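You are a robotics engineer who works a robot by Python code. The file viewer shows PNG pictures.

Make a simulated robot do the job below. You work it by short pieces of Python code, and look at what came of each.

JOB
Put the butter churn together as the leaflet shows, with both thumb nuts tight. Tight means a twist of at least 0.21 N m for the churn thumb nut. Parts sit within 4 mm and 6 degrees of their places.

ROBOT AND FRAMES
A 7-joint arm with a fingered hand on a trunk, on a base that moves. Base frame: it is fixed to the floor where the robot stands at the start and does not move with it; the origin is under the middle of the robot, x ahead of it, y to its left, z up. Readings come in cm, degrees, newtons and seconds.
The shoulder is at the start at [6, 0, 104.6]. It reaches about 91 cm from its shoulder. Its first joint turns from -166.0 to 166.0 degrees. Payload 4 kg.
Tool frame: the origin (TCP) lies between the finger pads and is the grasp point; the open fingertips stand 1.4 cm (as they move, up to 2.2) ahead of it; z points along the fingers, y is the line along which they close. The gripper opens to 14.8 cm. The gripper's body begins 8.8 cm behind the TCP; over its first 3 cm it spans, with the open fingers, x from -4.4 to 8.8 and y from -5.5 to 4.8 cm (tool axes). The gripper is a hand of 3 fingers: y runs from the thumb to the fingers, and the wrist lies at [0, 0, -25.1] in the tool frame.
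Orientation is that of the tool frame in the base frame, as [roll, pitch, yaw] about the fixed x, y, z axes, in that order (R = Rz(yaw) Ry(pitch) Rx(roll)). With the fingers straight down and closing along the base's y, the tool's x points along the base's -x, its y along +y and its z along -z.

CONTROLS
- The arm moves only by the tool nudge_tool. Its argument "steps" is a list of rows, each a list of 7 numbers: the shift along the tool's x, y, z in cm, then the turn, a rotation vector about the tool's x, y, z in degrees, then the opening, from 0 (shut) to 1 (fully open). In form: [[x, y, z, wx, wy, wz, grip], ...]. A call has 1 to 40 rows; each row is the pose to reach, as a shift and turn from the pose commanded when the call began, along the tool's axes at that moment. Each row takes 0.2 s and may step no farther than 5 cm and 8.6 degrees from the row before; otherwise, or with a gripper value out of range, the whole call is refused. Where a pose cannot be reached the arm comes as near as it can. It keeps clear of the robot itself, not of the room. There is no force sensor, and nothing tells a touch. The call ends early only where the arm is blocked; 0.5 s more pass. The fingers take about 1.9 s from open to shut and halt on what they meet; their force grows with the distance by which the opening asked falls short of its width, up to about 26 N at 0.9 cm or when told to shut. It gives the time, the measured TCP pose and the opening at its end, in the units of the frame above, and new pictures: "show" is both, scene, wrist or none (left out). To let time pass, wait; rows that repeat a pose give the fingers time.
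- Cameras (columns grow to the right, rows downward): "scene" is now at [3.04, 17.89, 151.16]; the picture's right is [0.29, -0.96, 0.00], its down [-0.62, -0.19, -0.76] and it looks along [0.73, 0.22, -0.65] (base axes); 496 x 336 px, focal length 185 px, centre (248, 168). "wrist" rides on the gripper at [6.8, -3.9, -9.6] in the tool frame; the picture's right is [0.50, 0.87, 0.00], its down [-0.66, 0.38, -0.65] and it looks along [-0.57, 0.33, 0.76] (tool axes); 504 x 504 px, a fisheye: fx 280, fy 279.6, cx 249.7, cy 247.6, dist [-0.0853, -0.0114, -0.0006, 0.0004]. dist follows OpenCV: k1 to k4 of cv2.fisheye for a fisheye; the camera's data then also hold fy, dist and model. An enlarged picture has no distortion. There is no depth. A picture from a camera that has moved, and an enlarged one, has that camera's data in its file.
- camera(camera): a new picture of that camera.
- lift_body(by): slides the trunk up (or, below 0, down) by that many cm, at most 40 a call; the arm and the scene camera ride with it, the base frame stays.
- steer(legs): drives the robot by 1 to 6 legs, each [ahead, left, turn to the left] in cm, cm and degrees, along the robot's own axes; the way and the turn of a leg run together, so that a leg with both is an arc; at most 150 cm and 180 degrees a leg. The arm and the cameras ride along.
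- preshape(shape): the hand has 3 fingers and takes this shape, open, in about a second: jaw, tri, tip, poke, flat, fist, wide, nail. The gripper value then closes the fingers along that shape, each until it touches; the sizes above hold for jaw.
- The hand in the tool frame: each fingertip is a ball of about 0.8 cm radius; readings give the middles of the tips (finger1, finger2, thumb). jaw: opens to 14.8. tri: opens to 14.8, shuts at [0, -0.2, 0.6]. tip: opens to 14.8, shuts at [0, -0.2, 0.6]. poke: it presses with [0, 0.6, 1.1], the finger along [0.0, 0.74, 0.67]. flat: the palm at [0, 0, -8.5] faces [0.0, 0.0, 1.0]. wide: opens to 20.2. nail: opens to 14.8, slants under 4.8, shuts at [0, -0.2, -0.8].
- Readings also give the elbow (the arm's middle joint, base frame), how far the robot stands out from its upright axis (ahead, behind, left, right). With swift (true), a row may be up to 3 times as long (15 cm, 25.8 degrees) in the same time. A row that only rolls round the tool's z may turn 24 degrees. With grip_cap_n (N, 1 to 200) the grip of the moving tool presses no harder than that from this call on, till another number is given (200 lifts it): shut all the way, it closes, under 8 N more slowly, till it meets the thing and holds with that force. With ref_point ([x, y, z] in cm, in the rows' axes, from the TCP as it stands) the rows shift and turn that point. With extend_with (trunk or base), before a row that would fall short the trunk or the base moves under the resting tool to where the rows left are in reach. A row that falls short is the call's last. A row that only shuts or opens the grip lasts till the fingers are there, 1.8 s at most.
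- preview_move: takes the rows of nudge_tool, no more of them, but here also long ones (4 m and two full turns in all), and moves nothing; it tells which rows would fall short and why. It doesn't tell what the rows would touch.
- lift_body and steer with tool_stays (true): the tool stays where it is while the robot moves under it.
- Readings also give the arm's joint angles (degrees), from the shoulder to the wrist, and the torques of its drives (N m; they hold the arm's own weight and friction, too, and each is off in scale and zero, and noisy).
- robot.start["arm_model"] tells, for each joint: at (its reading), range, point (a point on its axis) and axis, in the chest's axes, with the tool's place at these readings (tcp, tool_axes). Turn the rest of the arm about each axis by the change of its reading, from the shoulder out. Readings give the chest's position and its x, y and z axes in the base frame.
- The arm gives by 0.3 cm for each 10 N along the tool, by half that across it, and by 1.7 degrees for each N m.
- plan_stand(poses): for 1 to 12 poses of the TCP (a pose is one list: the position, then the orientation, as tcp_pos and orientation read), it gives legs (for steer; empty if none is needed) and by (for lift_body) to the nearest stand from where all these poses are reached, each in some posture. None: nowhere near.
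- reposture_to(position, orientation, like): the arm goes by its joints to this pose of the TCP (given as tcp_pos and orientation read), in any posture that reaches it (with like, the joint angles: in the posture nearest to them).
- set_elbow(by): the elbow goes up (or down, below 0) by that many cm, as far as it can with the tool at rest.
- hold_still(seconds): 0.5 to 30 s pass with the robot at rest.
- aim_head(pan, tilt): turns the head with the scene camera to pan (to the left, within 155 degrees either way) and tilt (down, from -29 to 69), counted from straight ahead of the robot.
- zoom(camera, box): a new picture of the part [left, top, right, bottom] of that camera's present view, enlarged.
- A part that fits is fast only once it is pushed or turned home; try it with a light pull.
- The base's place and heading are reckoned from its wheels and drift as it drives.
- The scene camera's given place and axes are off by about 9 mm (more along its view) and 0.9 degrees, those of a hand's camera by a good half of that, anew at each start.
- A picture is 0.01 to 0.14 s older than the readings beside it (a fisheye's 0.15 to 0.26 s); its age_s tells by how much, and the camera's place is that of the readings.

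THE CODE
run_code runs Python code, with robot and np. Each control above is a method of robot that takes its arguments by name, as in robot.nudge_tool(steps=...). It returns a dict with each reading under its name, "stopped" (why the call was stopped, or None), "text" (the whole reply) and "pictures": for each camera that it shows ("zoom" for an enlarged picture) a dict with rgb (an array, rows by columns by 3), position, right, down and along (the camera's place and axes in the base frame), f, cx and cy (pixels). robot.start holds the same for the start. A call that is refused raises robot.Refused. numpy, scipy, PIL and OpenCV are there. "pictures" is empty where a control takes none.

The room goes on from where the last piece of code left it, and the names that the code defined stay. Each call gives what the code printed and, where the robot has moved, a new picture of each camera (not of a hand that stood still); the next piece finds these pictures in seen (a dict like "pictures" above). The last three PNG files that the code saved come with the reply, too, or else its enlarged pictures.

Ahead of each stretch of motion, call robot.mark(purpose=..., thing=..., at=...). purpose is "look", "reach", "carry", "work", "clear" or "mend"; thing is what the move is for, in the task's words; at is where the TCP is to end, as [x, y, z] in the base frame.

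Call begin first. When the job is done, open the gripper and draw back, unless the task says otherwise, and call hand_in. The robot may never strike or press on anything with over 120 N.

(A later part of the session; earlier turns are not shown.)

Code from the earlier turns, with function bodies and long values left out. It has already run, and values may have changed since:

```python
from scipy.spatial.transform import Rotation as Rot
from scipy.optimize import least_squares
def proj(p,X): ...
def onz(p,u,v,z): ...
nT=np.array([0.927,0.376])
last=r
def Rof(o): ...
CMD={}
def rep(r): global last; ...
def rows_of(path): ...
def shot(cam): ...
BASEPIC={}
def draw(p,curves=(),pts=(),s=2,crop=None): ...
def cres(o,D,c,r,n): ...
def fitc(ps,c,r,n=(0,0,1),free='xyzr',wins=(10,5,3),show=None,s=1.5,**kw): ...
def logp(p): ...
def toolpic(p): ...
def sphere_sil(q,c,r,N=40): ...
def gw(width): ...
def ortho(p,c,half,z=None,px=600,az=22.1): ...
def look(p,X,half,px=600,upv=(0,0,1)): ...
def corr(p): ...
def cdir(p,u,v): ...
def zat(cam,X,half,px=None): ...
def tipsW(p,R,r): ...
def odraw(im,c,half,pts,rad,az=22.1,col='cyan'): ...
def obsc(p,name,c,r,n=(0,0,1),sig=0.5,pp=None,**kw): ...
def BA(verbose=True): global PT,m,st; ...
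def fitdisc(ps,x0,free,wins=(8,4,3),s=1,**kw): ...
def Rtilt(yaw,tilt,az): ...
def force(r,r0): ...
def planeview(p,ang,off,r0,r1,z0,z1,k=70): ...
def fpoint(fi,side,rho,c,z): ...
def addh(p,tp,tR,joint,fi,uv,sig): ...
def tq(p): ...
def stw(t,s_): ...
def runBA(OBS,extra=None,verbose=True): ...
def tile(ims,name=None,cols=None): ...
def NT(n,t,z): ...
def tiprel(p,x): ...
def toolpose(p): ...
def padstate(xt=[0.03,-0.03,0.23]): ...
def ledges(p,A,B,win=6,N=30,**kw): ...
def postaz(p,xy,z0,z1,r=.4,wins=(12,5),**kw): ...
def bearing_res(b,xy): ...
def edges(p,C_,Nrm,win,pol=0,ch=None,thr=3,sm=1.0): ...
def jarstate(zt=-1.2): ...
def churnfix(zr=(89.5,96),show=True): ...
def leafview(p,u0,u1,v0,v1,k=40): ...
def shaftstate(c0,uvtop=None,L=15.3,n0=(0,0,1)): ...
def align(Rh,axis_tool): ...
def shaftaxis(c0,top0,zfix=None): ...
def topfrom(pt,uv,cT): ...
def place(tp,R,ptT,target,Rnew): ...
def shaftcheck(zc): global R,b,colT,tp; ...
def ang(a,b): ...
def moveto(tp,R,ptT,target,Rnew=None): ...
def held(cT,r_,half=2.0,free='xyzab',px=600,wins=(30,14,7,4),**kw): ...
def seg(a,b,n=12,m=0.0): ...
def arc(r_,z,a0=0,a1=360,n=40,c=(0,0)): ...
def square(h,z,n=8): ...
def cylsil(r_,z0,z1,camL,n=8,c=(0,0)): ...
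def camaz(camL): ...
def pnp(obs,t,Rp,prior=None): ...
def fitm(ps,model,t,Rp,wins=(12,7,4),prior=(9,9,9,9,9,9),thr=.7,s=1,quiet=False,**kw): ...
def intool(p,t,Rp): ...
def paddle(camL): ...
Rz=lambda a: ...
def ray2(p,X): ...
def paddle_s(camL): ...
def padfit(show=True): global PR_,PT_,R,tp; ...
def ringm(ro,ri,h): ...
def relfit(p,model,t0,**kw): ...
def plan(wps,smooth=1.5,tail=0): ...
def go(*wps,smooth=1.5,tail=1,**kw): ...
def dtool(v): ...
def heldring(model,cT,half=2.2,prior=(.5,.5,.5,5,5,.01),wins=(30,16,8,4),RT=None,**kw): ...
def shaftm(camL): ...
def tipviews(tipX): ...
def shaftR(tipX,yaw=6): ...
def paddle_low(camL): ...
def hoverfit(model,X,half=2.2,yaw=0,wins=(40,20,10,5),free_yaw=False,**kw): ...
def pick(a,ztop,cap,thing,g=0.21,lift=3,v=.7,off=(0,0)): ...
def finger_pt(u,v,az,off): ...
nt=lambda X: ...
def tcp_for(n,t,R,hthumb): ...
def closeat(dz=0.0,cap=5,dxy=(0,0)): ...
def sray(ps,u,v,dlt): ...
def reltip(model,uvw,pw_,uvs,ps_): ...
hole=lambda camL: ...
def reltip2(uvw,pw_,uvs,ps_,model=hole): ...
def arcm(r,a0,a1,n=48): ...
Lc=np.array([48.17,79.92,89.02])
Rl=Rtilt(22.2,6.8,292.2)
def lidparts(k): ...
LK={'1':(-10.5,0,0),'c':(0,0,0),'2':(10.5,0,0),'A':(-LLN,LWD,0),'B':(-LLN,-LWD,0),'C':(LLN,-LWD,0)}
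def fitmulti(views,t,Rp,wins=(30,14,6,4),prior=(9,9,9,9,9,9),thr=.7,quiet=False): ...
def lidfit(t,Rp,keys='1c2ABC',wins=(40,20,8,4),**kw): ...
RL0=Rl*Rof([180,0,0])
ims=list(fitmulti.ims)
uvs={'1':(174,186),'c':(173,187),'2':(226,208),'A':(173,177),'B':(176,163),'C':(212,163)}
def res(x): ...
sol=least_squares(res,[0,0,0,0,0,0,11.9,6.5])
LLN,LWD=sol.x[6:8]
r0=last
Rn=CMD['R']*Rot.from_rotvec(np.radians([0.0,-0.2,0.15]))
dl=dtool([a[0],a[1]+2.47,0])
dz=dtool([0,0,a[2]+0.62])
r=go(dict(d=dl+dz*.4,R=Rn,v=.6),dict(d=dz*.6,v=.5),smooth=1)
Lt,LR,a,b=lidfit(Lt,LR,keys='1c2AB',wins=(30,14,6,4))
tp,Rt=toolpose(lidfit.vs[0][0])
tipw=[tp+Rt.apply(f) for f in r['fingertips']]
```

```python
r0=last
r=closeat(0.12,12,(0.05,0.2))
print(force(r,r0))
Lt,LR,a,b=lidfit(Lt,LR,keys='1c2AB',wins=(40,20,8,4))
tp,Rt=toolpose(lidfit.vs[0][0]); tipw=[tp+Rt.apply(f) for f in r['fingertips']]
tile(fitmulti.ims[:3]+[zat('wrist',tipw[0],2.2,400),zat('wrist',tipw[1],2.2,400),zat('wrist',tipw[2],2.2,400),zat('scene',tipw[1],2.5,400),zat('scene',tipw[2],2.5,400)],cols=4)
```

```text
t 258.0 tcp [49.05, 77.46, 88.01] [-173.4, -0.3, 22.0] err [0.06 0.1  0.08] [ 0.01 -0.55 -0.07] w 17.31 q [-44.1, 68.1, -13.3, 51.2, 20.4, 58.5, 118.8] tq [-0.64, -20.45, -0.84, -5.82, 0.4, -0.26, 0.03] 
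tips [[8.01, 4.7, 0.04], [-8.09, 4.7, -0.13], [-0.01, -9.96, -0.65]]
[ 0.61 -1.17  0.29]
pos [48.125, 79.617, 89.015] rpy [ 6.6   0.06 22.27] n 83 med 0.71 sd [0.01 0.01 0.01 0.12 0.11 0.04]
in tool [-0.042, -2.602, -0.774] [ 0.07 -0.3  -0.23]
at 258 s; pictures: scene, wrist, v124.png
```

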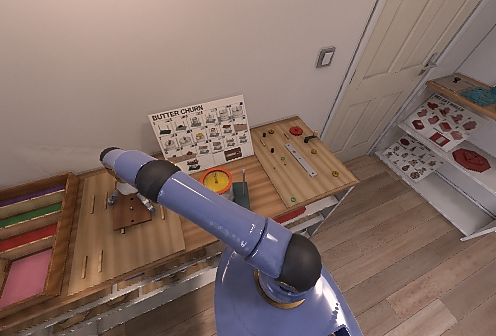

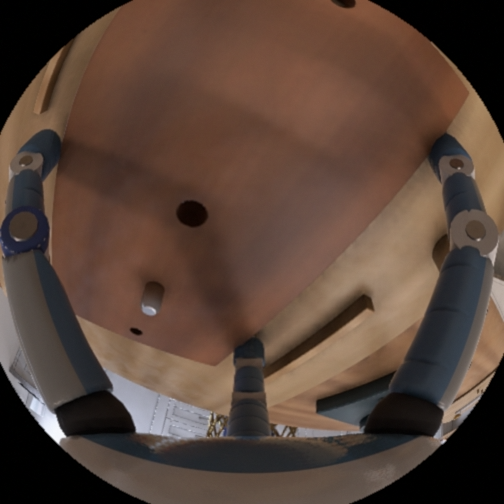

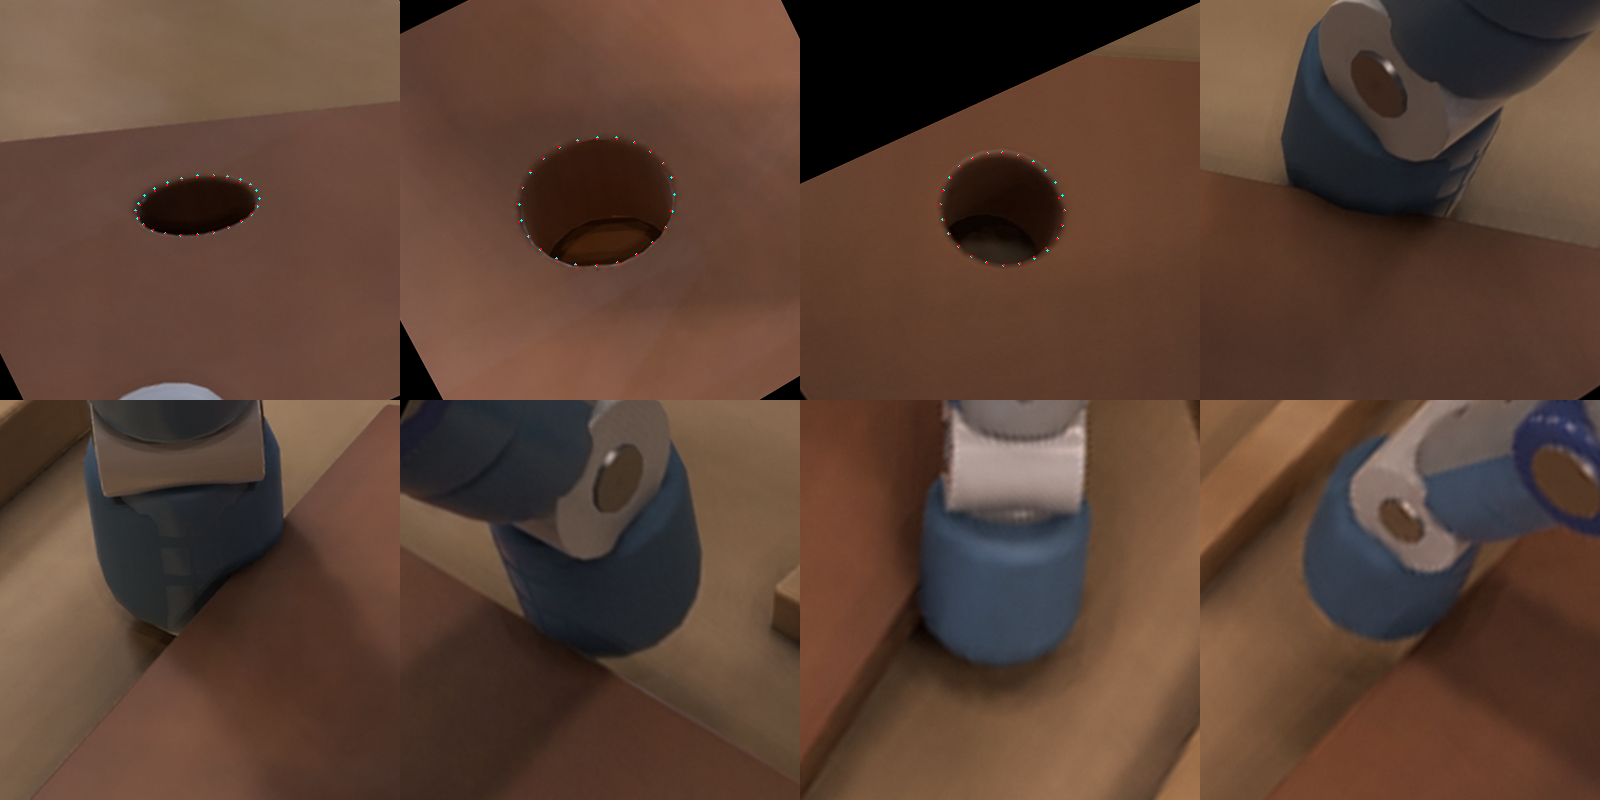

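```python
r0=last
robot.mark(purpose='carry',thing='wooden lid',at=[51.8,42.7,102.4])
r=go(dict(d=[0,0,1.5],v=.3),smooth=1)
print(force(r,r0),r['fingertips'])
tpn=np.array(r['tcp_pos']); Rn_=Rof(r['orientation'])
Lt2,LR2,a2,b2=lidfit(tpn+Rn_.apply(a),Rn_*b,keys='1c2AB',wins=(60,30,14,6,4))
tp,Rt=toolpose(lidfit.vs[0][0]); tipw=[tp+Rt.apply(f) for f in r['fingertips']]
tile(fitmulti.ims[:3]+[zat('wrist',tipw[0],2.2,400),zat('wrist',tipw[1],2.2,400),zat('wrist',tipw[2],2.2,400),zat('scene',tipw[1],2.5,400),zat('scene',tipw[2],2.5,400)],cols=4)
```

```text
t 259.9 tcp [48.93, 77.28, 89.97] [-173.0, -0.3, 22.0] err [-0.06 -0.08  0.54] [ 0.38 -0.4  -0.07] w 11.66 q [-44.1, 65.8, -13.4, 52.5, 20.3, 59.2, 118.7] tq [-1.35, -17.25, 0.31, -4.67, 0.54, -0.43, -0.01] 
[ 0.54 -1.77  5.56] [[4.44, 2.83, 0.92], [-4.25, 2.7, 0.79], [0.01, -7.28, 0.79]]
pos [48.054, 79.279, 91.21] rpy [ 8.76 -2.48 22.66] n 28 med 1.3 sd [0.01 0.02 0.02 0.13 0.11 0.1 ]
in tool [-0.206, -2.34, -1.025] [ 1.81  2.07 -1.01]
at 260 s; pictures: scene, wrist, v125.png
```

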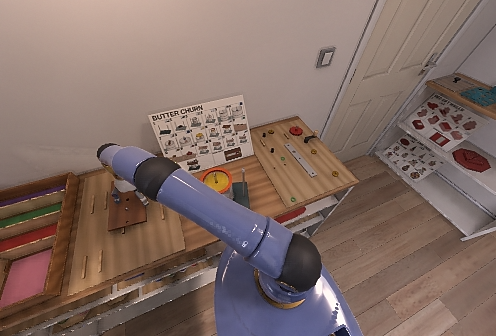

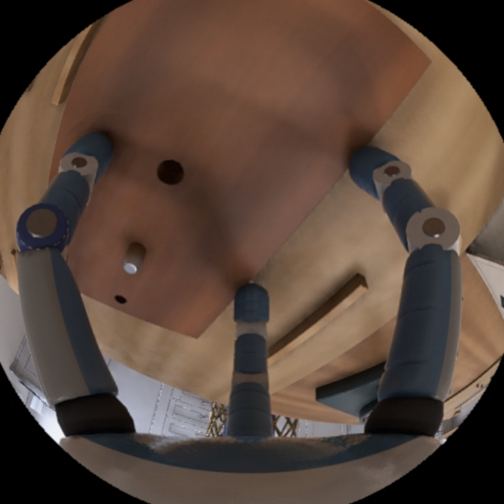

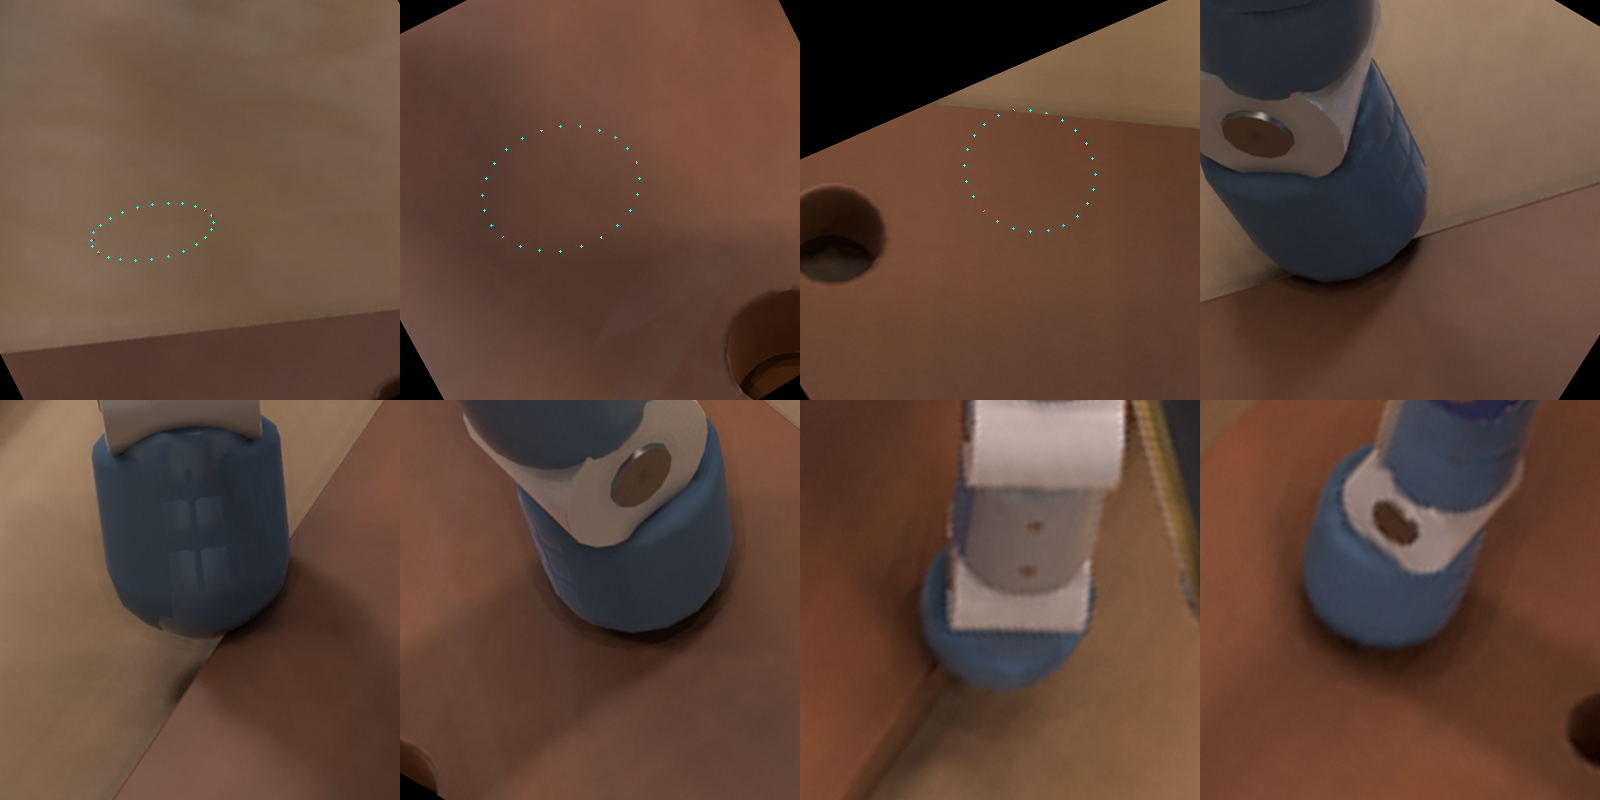

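```python
Lt,LR,a,b=lidfit(Lt+NT(0,1.2,.1),LR,keys='1c2ABC',wins=(70,40,20,8,4))
keys=[k for k in BASEPIC if k[0]=='w']; 
for k in keys[-9:]: print(k,BASEPIC[k]['rd']['fingertips'],BASEPIC[k]['rd']['shape'])
ims=[]
for k in (keys[-7],keys[-2],keys[-1]):
    ims.append(planeview(BASEPIC[k],270,0.9,3,12.5,-8,2.5,k=60))
for k in (keys[-7],keys[-2],keys[-1]):
    ims.append(planeview(BASEPIC[k],30,-0.9,3,12.5,-8,2.5,k=60))
tile(fitmulti.ims,cols=3); tile(ims,cols=3)
```

```text
pos [47.464, 81.362, 89.034] rpy [ 3.97 -0.61 21.78] n 53 med 0.69 sd [0.01 0.01 0.02 0.18 0.09 0.04]
in tool [0.014, -4.213, 1.397] [-3.    0.33  0.14]
w115 [[5.57, 3.25, 0.55], [-5.75, 3.24, 0.59], [0.01, -6.8, 0.58]] tri
w116 [[5.57, 3.25, 0.55], [-5.75, 3.24, 0.59], [0.01, -6.8, 0.58]] tri
w117 [[5.61, 3.14, 0.63], [-5.74, 3.09, 0.59], [-0.01, -6.87, 0.58]] tri
w118 [[5.61, 3.14, 0.63], [-5.74, 3.09, 0.59], [-0.01, -6.87, 0.58]] tri
w121 [[6.61, 3.74, 0.56], [-6.59, 3.85, 0.65], [-0.03, -7.59, 0.56]] tri
w123 [[9.12, 5.33, -0.92], [-9.1, 5.3, -0.84], [0.0, -10.56, -1.04]] wide
w124 [[9.12, 5.33, -0.92], [-9.1, 5.3, -0.84], [0.0, -10.56, -1.04]] wide
w125 [[8.01, 4.7, 0.04], [-8.09, 4.7, -0.13], [-0.01, -9.96, -0.65]] wide
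w126 [[4.44, 2.83, 0.92], [-4.25, 2.7, 0.79], [0.01, -7.28, 0.79]] wide
at 260 s; pictures: v126.png, v127.png
```

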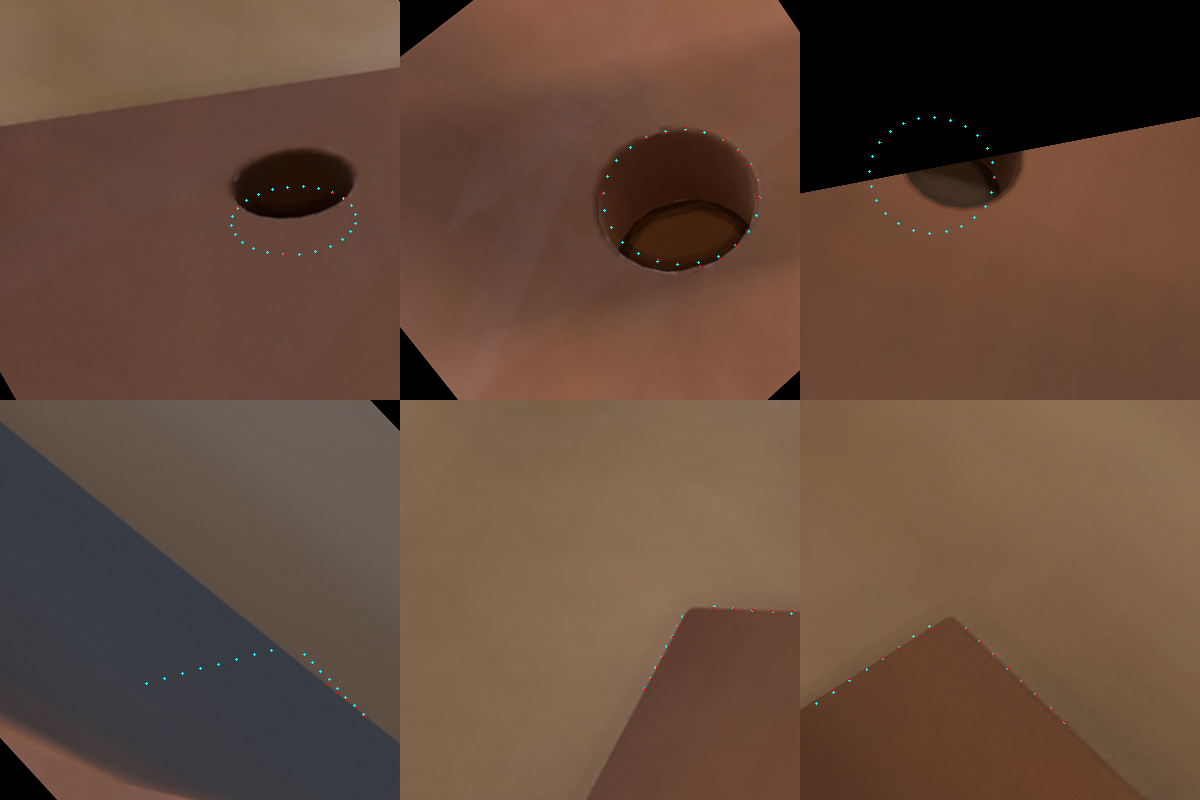

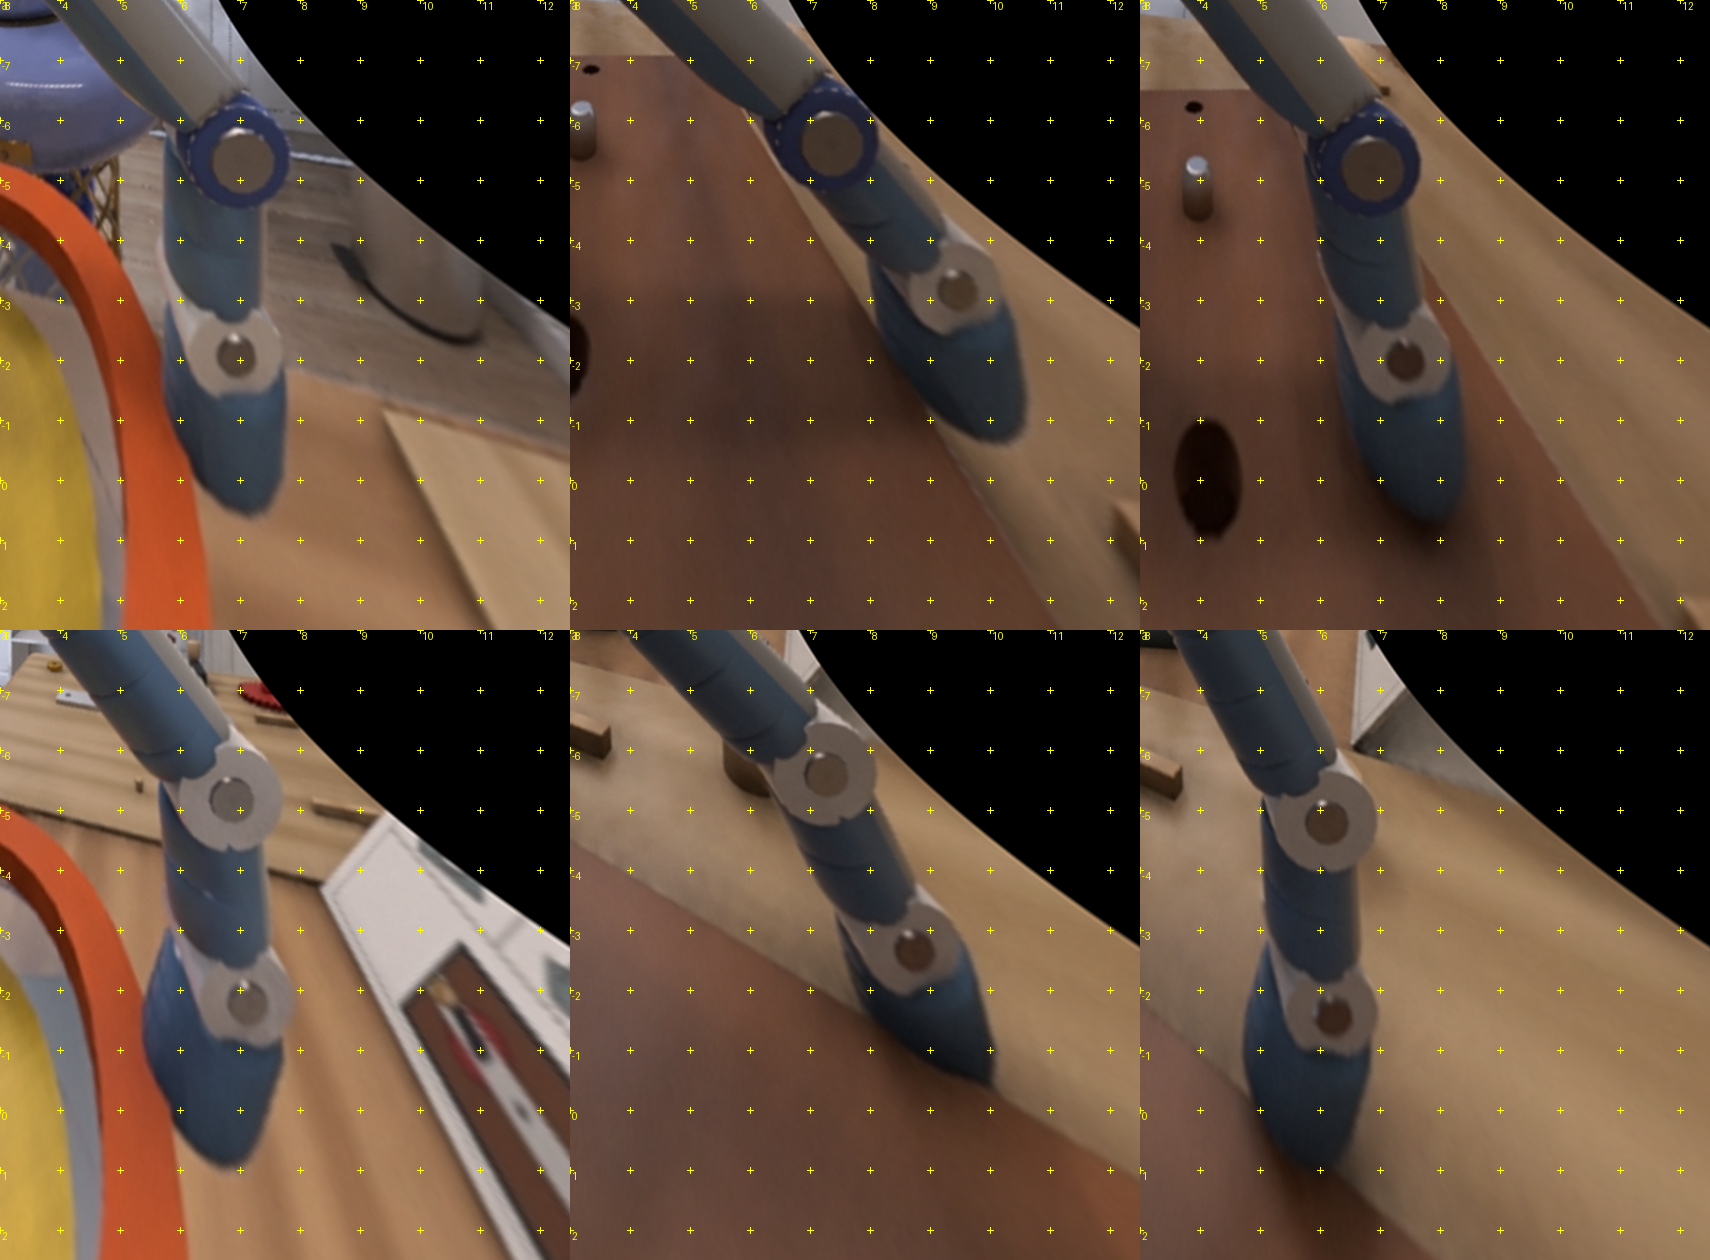

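```python
robot.mark(purpose='mend',thing='wooden lid',at=(CMD['p']+NT(0,1.8,1.2)).round(1).tolist())
CMD['g']=0.6
r=go(dict(d=[0,0,1.2],g=.68,v=.6),dict(d=NT(0,1.8,0.2),g=1.0,v=.5),smooth=.8,tail=2)
print(r['fingertips'])
Lt,LR,a,b=lidfit(Lt+[0,0,.2],Rot.from_rotvec(np.radians(2.5)*np.r_[nT,0])*LR,keys='1c2ABC',wins=(70,40,20,8,4))
tile(fitmulti.ims,cols=3)
tile([zat('scene',Lt+NT(-12,0,-1),8,900),zat('wrist',Lt,1.2,600)])
```

```text
t 262.2 tcp [48.37, 79.03, 91.0] [-173.4, -0.2, 22.0] err [0.05 0.   0.17] [-0.03 -0.46 -0.07] w 18.98 q [-45.0, 68.1, -13.8, 45.5, 19.9, 63.9, 121.6] tq [0.1, -20.95, -1.07, -5.67, 0.15, -0.14, -0.02] 
[[9.27, 5.32, -0.99], [-9.26, 5.42, -1.06], [-0.01, -10.62, -0.97]]
pos [47.632, 81.596, 89.178] rpy [ 8.05  0.13 22.36] n 116 med 0.5 sd [0.01 0.01 0.01 0.06 0.05 0.03]
in tool [0.304, -2.302, 2.025] [ 1.5  -0.34 -0.4 ]
at 262 s; pictures: scene, wrist, v128.png, v129.png
```

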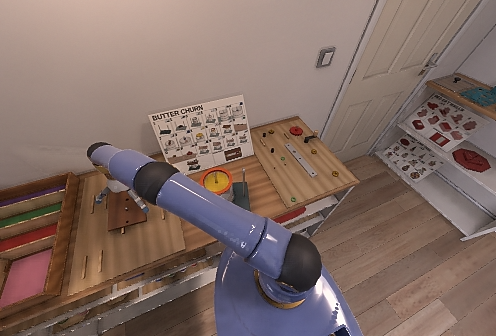

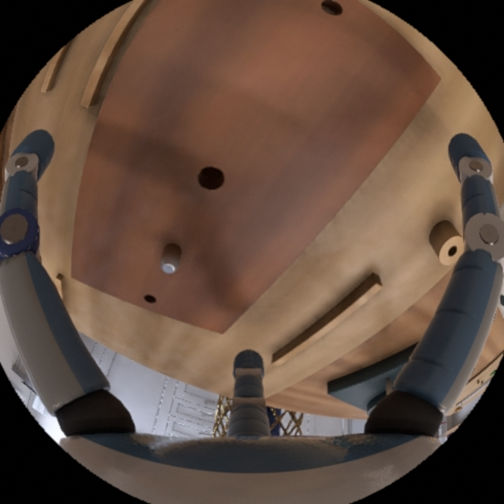

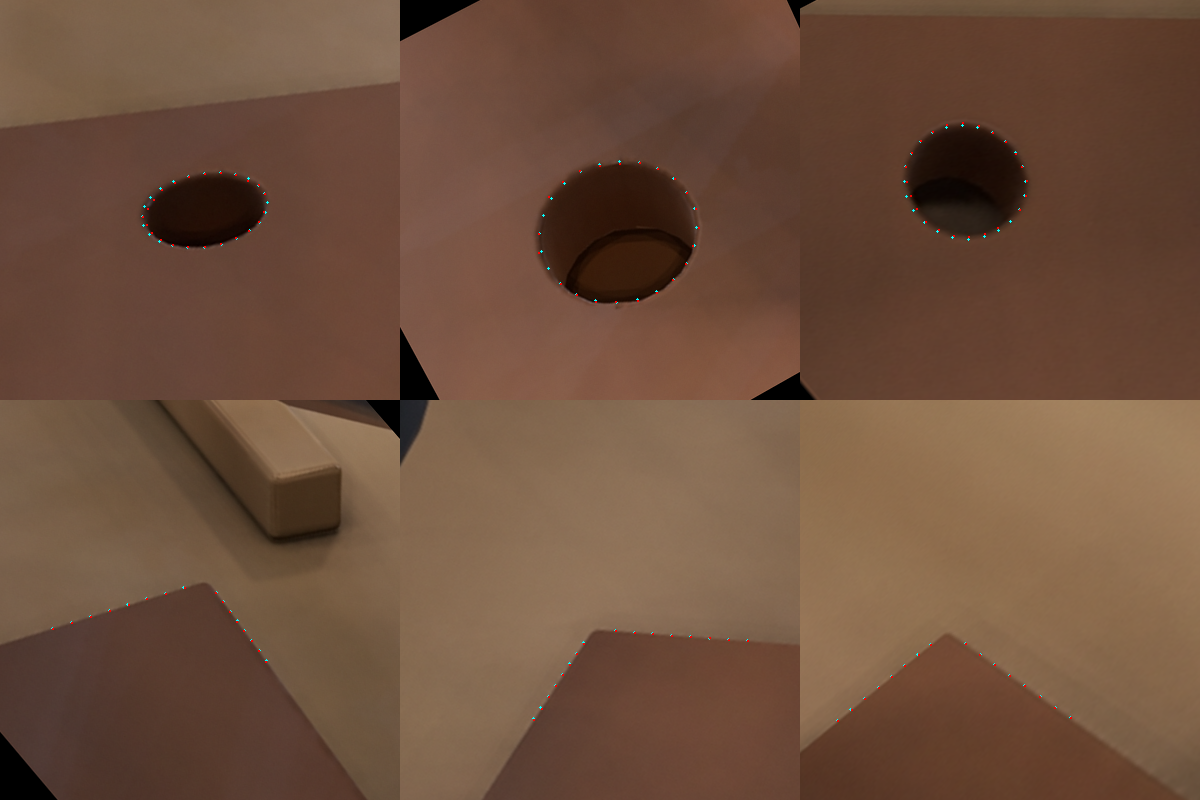

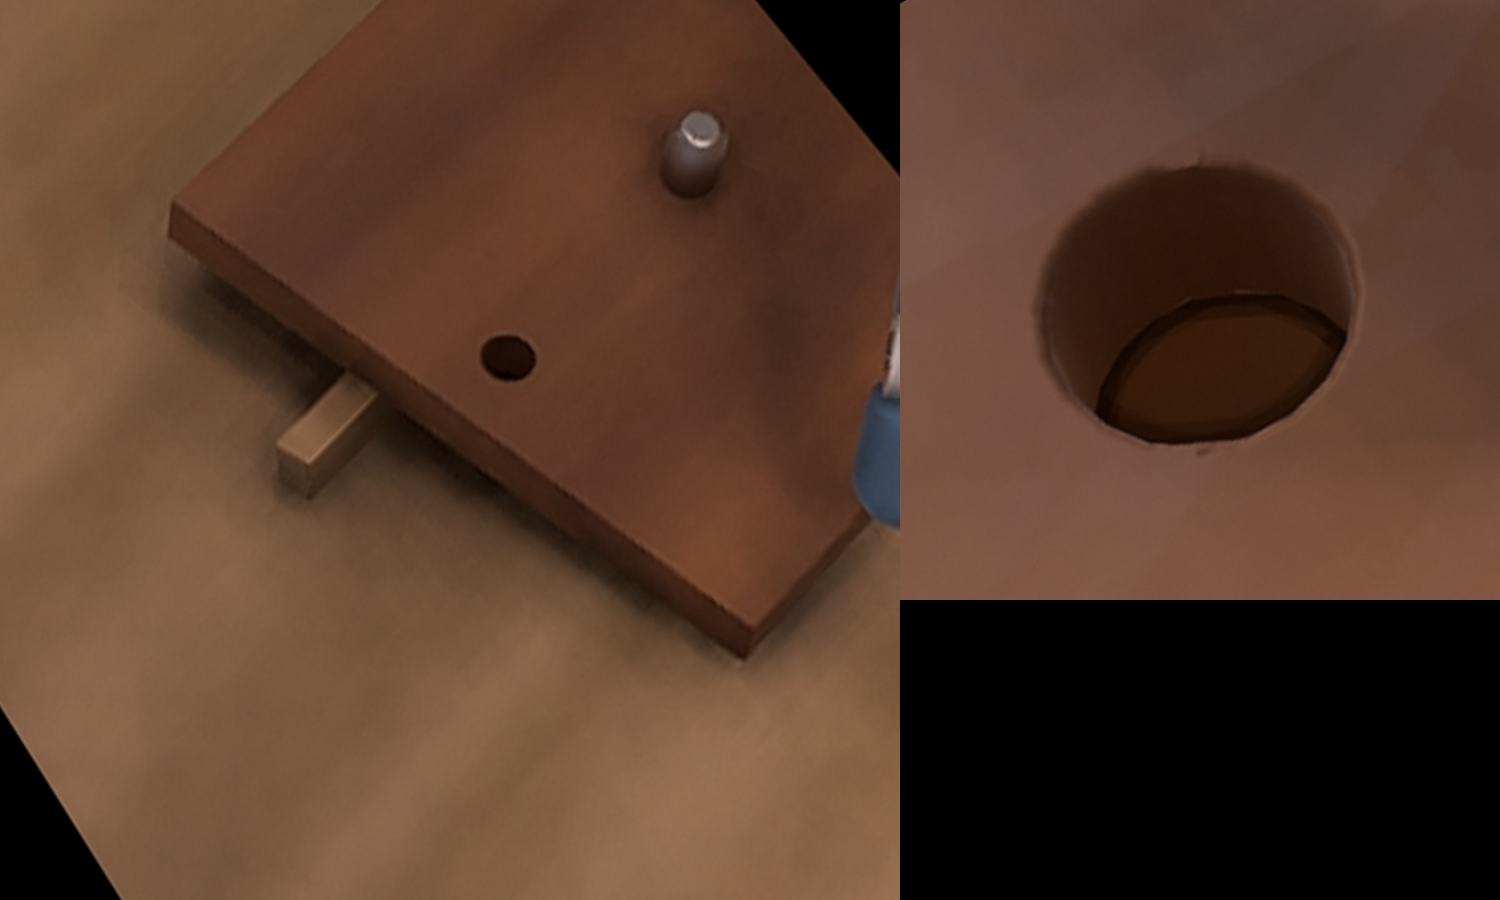

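```python
tp,Rt=toolpose(lidfit.vs[0][0])
w=shot('wrist'); X=onz(corr(w),88,104,88.25); print('stick end',nt(X),'lid',nt(Lt))
# wanted: lid frame relative to the tool
Rw_=LR*Rot.from_rotvec(np.radians([-3.0,0,0]))*Rof([180,0,0])
edge=Lt+LR.apply([-0.5,-LWD,0])
p2,Rc=place(tp,Rt,np.array([0,4.25,-1.0]),edge,Rw_)
print('left edge in tool',Rw_.inv().apply(LR.apply([0,2*LWD,0]))+[0,4.25,-1.0],'thumb at',nt(edge+Rw_.apply(np.array([0,-10.7,-1.05])-[0,4.25,-1.0])))
p1=p2+Rc.apply([0,0,-1.7])
print(CMD['p'],p1,p2)
```

```text
stick end (75.2, 66.42, 88.25) lid (74.83, 57.73, 89.18)
left edge in tool [ 0.   -8.91 -1.69] thumb at (74.29, 66.09, 89.62)
[48.32 79.03 90.83] [48.11 79.11 89.23] [48.04 79.25 87.54]
at 262 s; pictures: none, as the robot has not moved
```

```python
r0=last
robot.mark(purpose='mend',thing='wooden lid',at=p2.round(1).tolist())
r=go(dict(p=p1,R=Rc,v=.6),dict(p=p2,v=.5),smooth=1)
print(force(r,r0),r['fingertips'])
Lt,LR,a,b=lidfit(Lt,LR,keys='1cAB',wins=(30,14,6,4))
print('right edge',a+b.apply([0,-LWD,0]),'left edge',a+b.apply([0,LWD,0]))
tp,Rt=toolpose(lidfit.vs[0][0]); tipw=[tp+Rt.apply(f) for f in r['fingertips']]
tile(fitmulti.ims[:3]+[zat('wrist',tipw[0],2.2,400),zat('wrist',tipw[1],2.2,400),zat('wrist',tipw[2],2.2,400),zat('scene',tipw[1],2.5,400),zat('scene',tipw[2],2.5,400)],cols=4)
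```

```text
t 264.3 tcp [48.08, 79.34, 87.65] [-174.5, 0.3, 22.5] err [0.04 0.09 0.11] [ 0.26 -0.11 -0.01] w 20.16 q [-45.0, 72.9, -13.7, 41.6, 19.6, 63.7, 122.0] tq [-0.03, -20.87, -1.07, -6.09, 0.11, -0.01, 0.03] 
[ 0.19  0.4  -0.71] [[9.51, 5.5, -1.22], [-9.47, 5.54, -1.13], [0.04, -10.92, -1.35]]
pos [47.706, 81.569, 89.051] rpy [ 8.21  0.02 22.09] n 66 med 0.79 sd [0.03 0.02 0.05 0.1  0.19 0.08]
in tool [0.446, -2.379, -1.299] [2.48 0.34 0.28]
right edge [ 0.41  4.21 -1.01] left edge [ 0.48 -8.96 -1.58]
at 264 s; pictures: scene, wrist, v130.png
```

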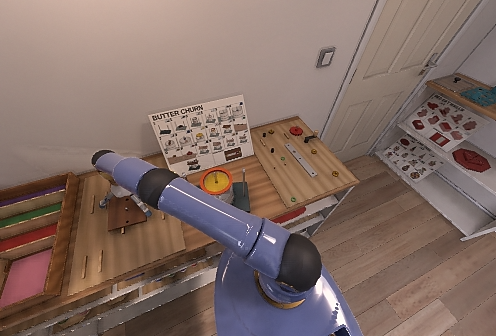

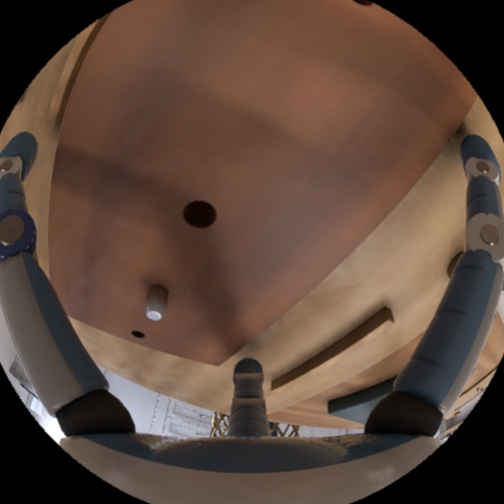

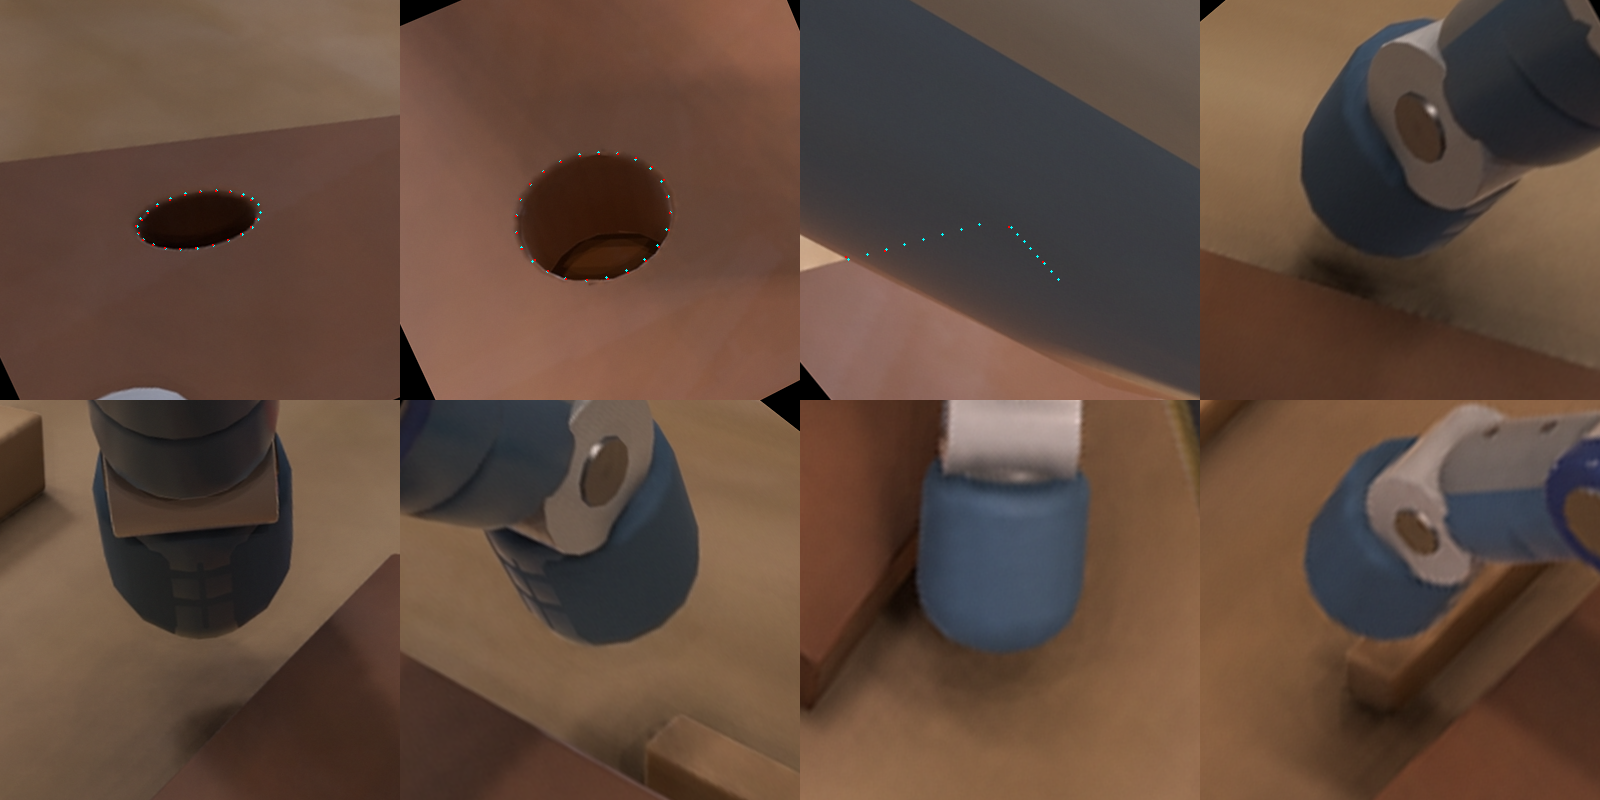

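```python
r0=last
piv=CMD['p']+CMD['R'].apply([0,4.2,-1.0]); Rc=CMD['R']*Rot.from_rotvec(np.radians([-1.5,0,0])); pc=piv-Rc.apply([0,4.2,-1.0])
rows=rows_of([(pc,Rc,1.0),(pc,Rc,1.0),(pc,Rc,0.0)]); print(rows)
r=robot.nudge_tool(steps=rows,grip_cap_n=20); CMD.update(p=pc,R=Rc,g=0.0); rep(r)
print(force(r,r0),r['fingertips'])
Lt,LR,a,b=lidfit(Lt,LR,keys='1cB',wins=(40,20,8,4),prior=(9,9,9,2,.2,2))
print('right edge',a+b.apply([0,-LWD,0]),'left edge',a+b.apply([0,LWD,0]))
tp,Rt=toolpose(lidfit.vs[0][0]); tipw=[tp+Rt.apply(f) for f in r['fingertips']]
tile(fitmulti.ims[:3]+[zat('wrist',tipw[0],2.2,400),zat('wrist',tipw[1],2.2,400),zat('wrist',tipw[2],2.2,400),zat('scene',tipw[1],2.5,400),zat('scene',tipw[2],2.5,400)],cols=4)
```

```text
[[-4.429562600692583e-15, 0.027616183410530754, 0.10960050786862753, -1.5, 1.9879034457425557e-16, -5.590978441150938e-17, 1.0], [-4.429562600692583e-15, 0.027616183410530754, 0.10960050786862753, -1.5, 1.9879034457425557e-16, -5.590978441150938e-17, 1.0], [-4.429562600692583e-15, 0.027616183410530754, 0.10960050786862753, -1.5, 1.9879034457425557e-16, -5.590978441150938e-17, 0.0]]
t 266.1 tcp [48.2, 79.18, 87.58] [-176.3, -0.1, 22.5] err [ 0.16 -0.05  0.15] [ 0.13 -0.6  -0.01] w 17.86 q [-45.7, 73.9, -14.8, 39.4, 18.6, 65.7, 123.5] tq [-0.86, -19.9, -0.66, -5.99, 0.38, -0.35, 0.02] 
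[ 0.23 -1.89  2.19] [[8.09, 4.82, -0.18], [-8.22, 4.8, -0.12], [0.02, -9.95, -0.69]]
pos [47.73, 81.576, 89.291] rpy [ 8.12  0.02 22.14] n 61 med 0.6 sd [0.03 0.02 0.05 0.13 0.15 0.08]
in tool [0.522, -2.458, -1.498] [4.46 0.01 0.3 ]
right edge [ 0.49  4.11 -0.99] left edge [ 0.56 -9.03 -2.01]
at 266 s; pictures: scene, wrist, v131.png
```

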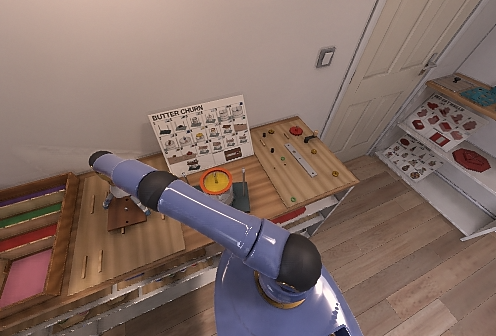

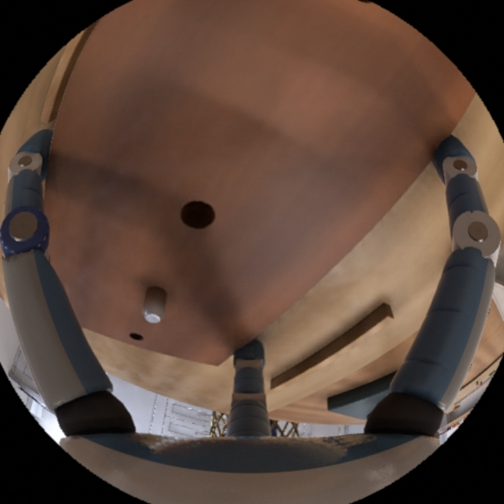

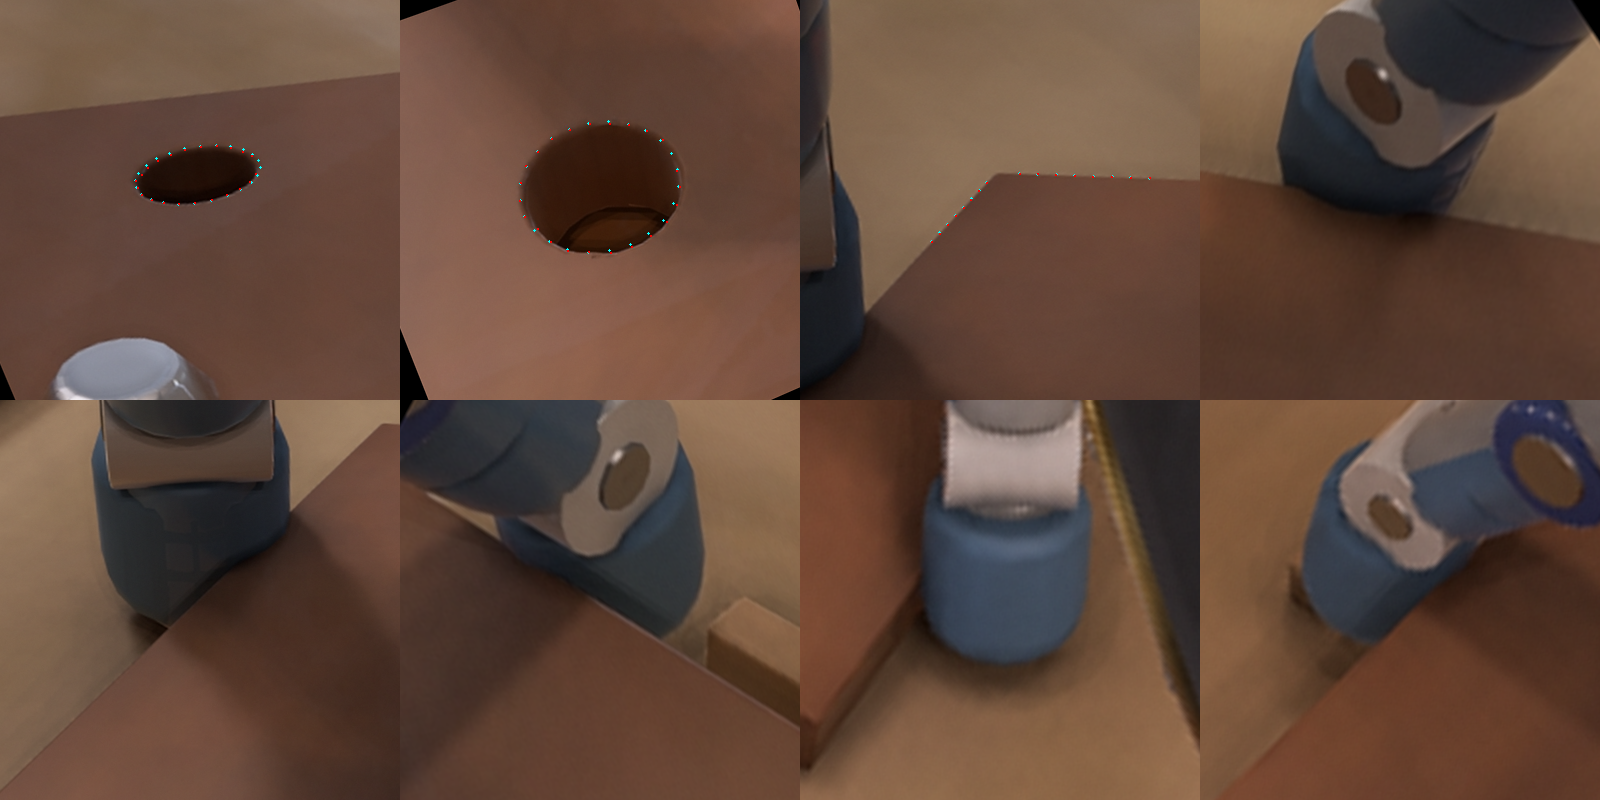

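```python
r0=last; a0,b0=a,b
robot.mark(purpose='carry',thing='wooden lid',at=[51.8,42.7,102.0])
r=go(dict(d=[0,0,1.3],v=.3),smooth=1)
print(force(r,r0),r['fingertips'])
def heldlid(a,b,keys='1cB',wins=(60,30,14,6,4),prior=(9,9,9,3,.5,3)):
    tpn=np.array(last['tcp_pos']); Rn_=Rof(last['orientation'])
    Lt,LR,a,b=lidfit(tpn+Rn_.apply(a),Rn_*b,keys=keys,wins=wins,prior=prior)
    print('right edge',a+b.apply([0,-LWD,0]),'left edge',a+b.apply([0,LWD,0])); return Lt,LR,a,b
Lt,LR,a,b=heldlid(a0,b0)
tp,Rt=toolpose(lidfit.vs[0][0]); tipw=[tp+Rt.apply(f) for f in r['fingertips']]
tile(fitmulti.ims[:3]+[zat('wrist',tipw[0],2.2,400),zat('wrist',tipw[1],2.2,400),zat('wrist',tipw[2],2.2,400),zat('scene',tipw[1],2.5,400),zat('scene',tipw[2],2.5,400)],cols=4)
```

```text
t 268.0 tcp [48.02, 78.98, 89.05] [-176.2, -0.3, 22.4] err [-0.02 -0.25  0.32] [ 0.3  -0.74 -0.11] w 15.1 q [-45.9, 72.2, -14.9, 40.8, 18.5, 66.0, 123.5] tq [-1.04, -18.19, -0.56, -4.38, 0.32, -0.37, -0.02] 
[-0.09  0.    3.59] [[5.51, 4.12, 0.95], [-5.34, 4.12, 0.91], [0.06, -9.98, -0.52]]
pos [47.571, 81.577, 91.249] rpy [ 8.45 -0.42 22.79] n 16 med 0.93 sd [0.08 0.05 0.12 0.27 0.43 0.15]
in tool [0.479, -2.525, -2.201] [ 4.69  0.04 -0.46]
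right edge [ 0.53  4.04 -1.66] left edge [ 0.43 -9.09 -2.74]
at 268 s; pictures: scene, wrist, v132.png
```

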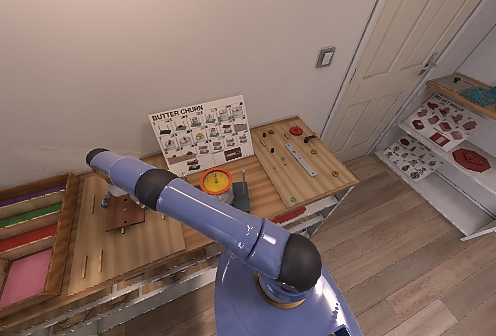

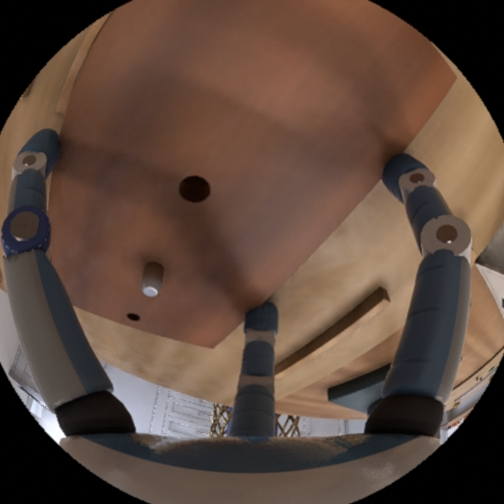

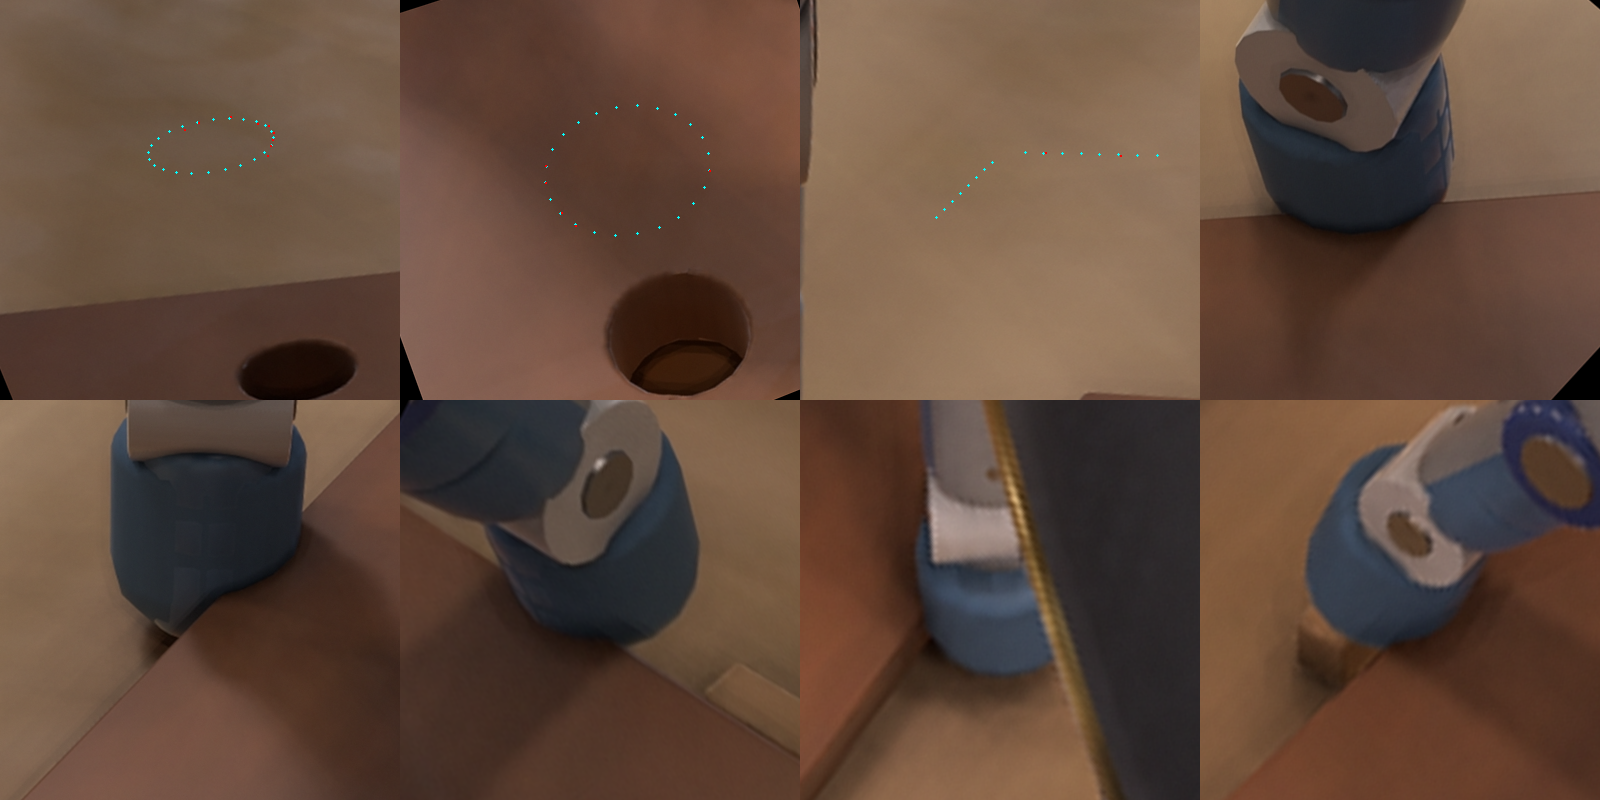

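```python
Lt=np.array([47.7,81.6,89.2]); LR=Rot.from_euler('xyz',[8.1,0,22.2],degrees=True)
RII=LR*Rof([180,0,90])      # tool y along the lid's long axis, thumb toward the stud end
print(RII.as_euler('xyz',degrees=True), RII.apply([0,-1,0]))
ph=Lt-RII.apply([0,4.3,2.7]); print(ph,nt(ph))
robot.mark(purpose='mend',thing='wooden lid',at=ph.round(1).tolist())
CMD['g']=0.75
Rmid=LR*Rof([180,0,45])
wps=[dict(d=[0,0,.3],g=1.0,T=3),dict(d=[0,0,2.4],v=1.0),dict(p=(CMD['p']+ph)/2+[0,0,2.2],R=Rmid,g=.93,w=8),dict(p=ph+[0,0,.5],R=RII,g=.83,w=8),dict(p=ph,v=.4)]
pv=robot.preview_move(steps=rows_of(plan(wps))); print(pv['text'])
if 'every row is in reach' in pv['text']:
    r=go(*wps); print(r['fingertips'])
    Lt,LR,a,b=lidfit(Lt,LR,keys='1c2BC',wins=(70,40,20,8,4))
    tile(fitmulti.ims,cols=3)
```

```text
[180.   -8.1 112.2] [-0.93 -0.38 -0.  ]
[43.86 79.62 91.87] (70.6, 57.32, 91.87)
every row is in reach
fingertips at the last pose, as now bent (base frame): [[45.7, 86.4, 91.9], [49.6, 76.5, 90.3], [34.7, 75.9, 92.4]]
t 278.2 tcp [43.86, 79.78, 92.1] [179.6, -7.9, 112.1] err [-0.    0.16  0.23] [-0.04 -0.44 -0.16] w 16.93 q [-41.9, 61.7, 2.9, 55.6, 3.6, 57.2, 40.8] tq [0.38, -20.22, 0.29, -5.54, 0.19, -0.17, 0.04] 
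[[8.0, 4.63, -0.11], [-7.96, 4.62, -0.01], [0.03, -9.18, -0.02]]
pos [47.78, 81.205, 88.246] rpy [ 3.2  -3.25 22.13] n 28 med 1.1 sd [0.03 0.02 0.03 0.32 0.17 0.11]
in tool [-0.518, 4.148, 3.696] [-5.87 -1.46 89.62]
at 278 s; pictures: scene, wrist, v133.png
```

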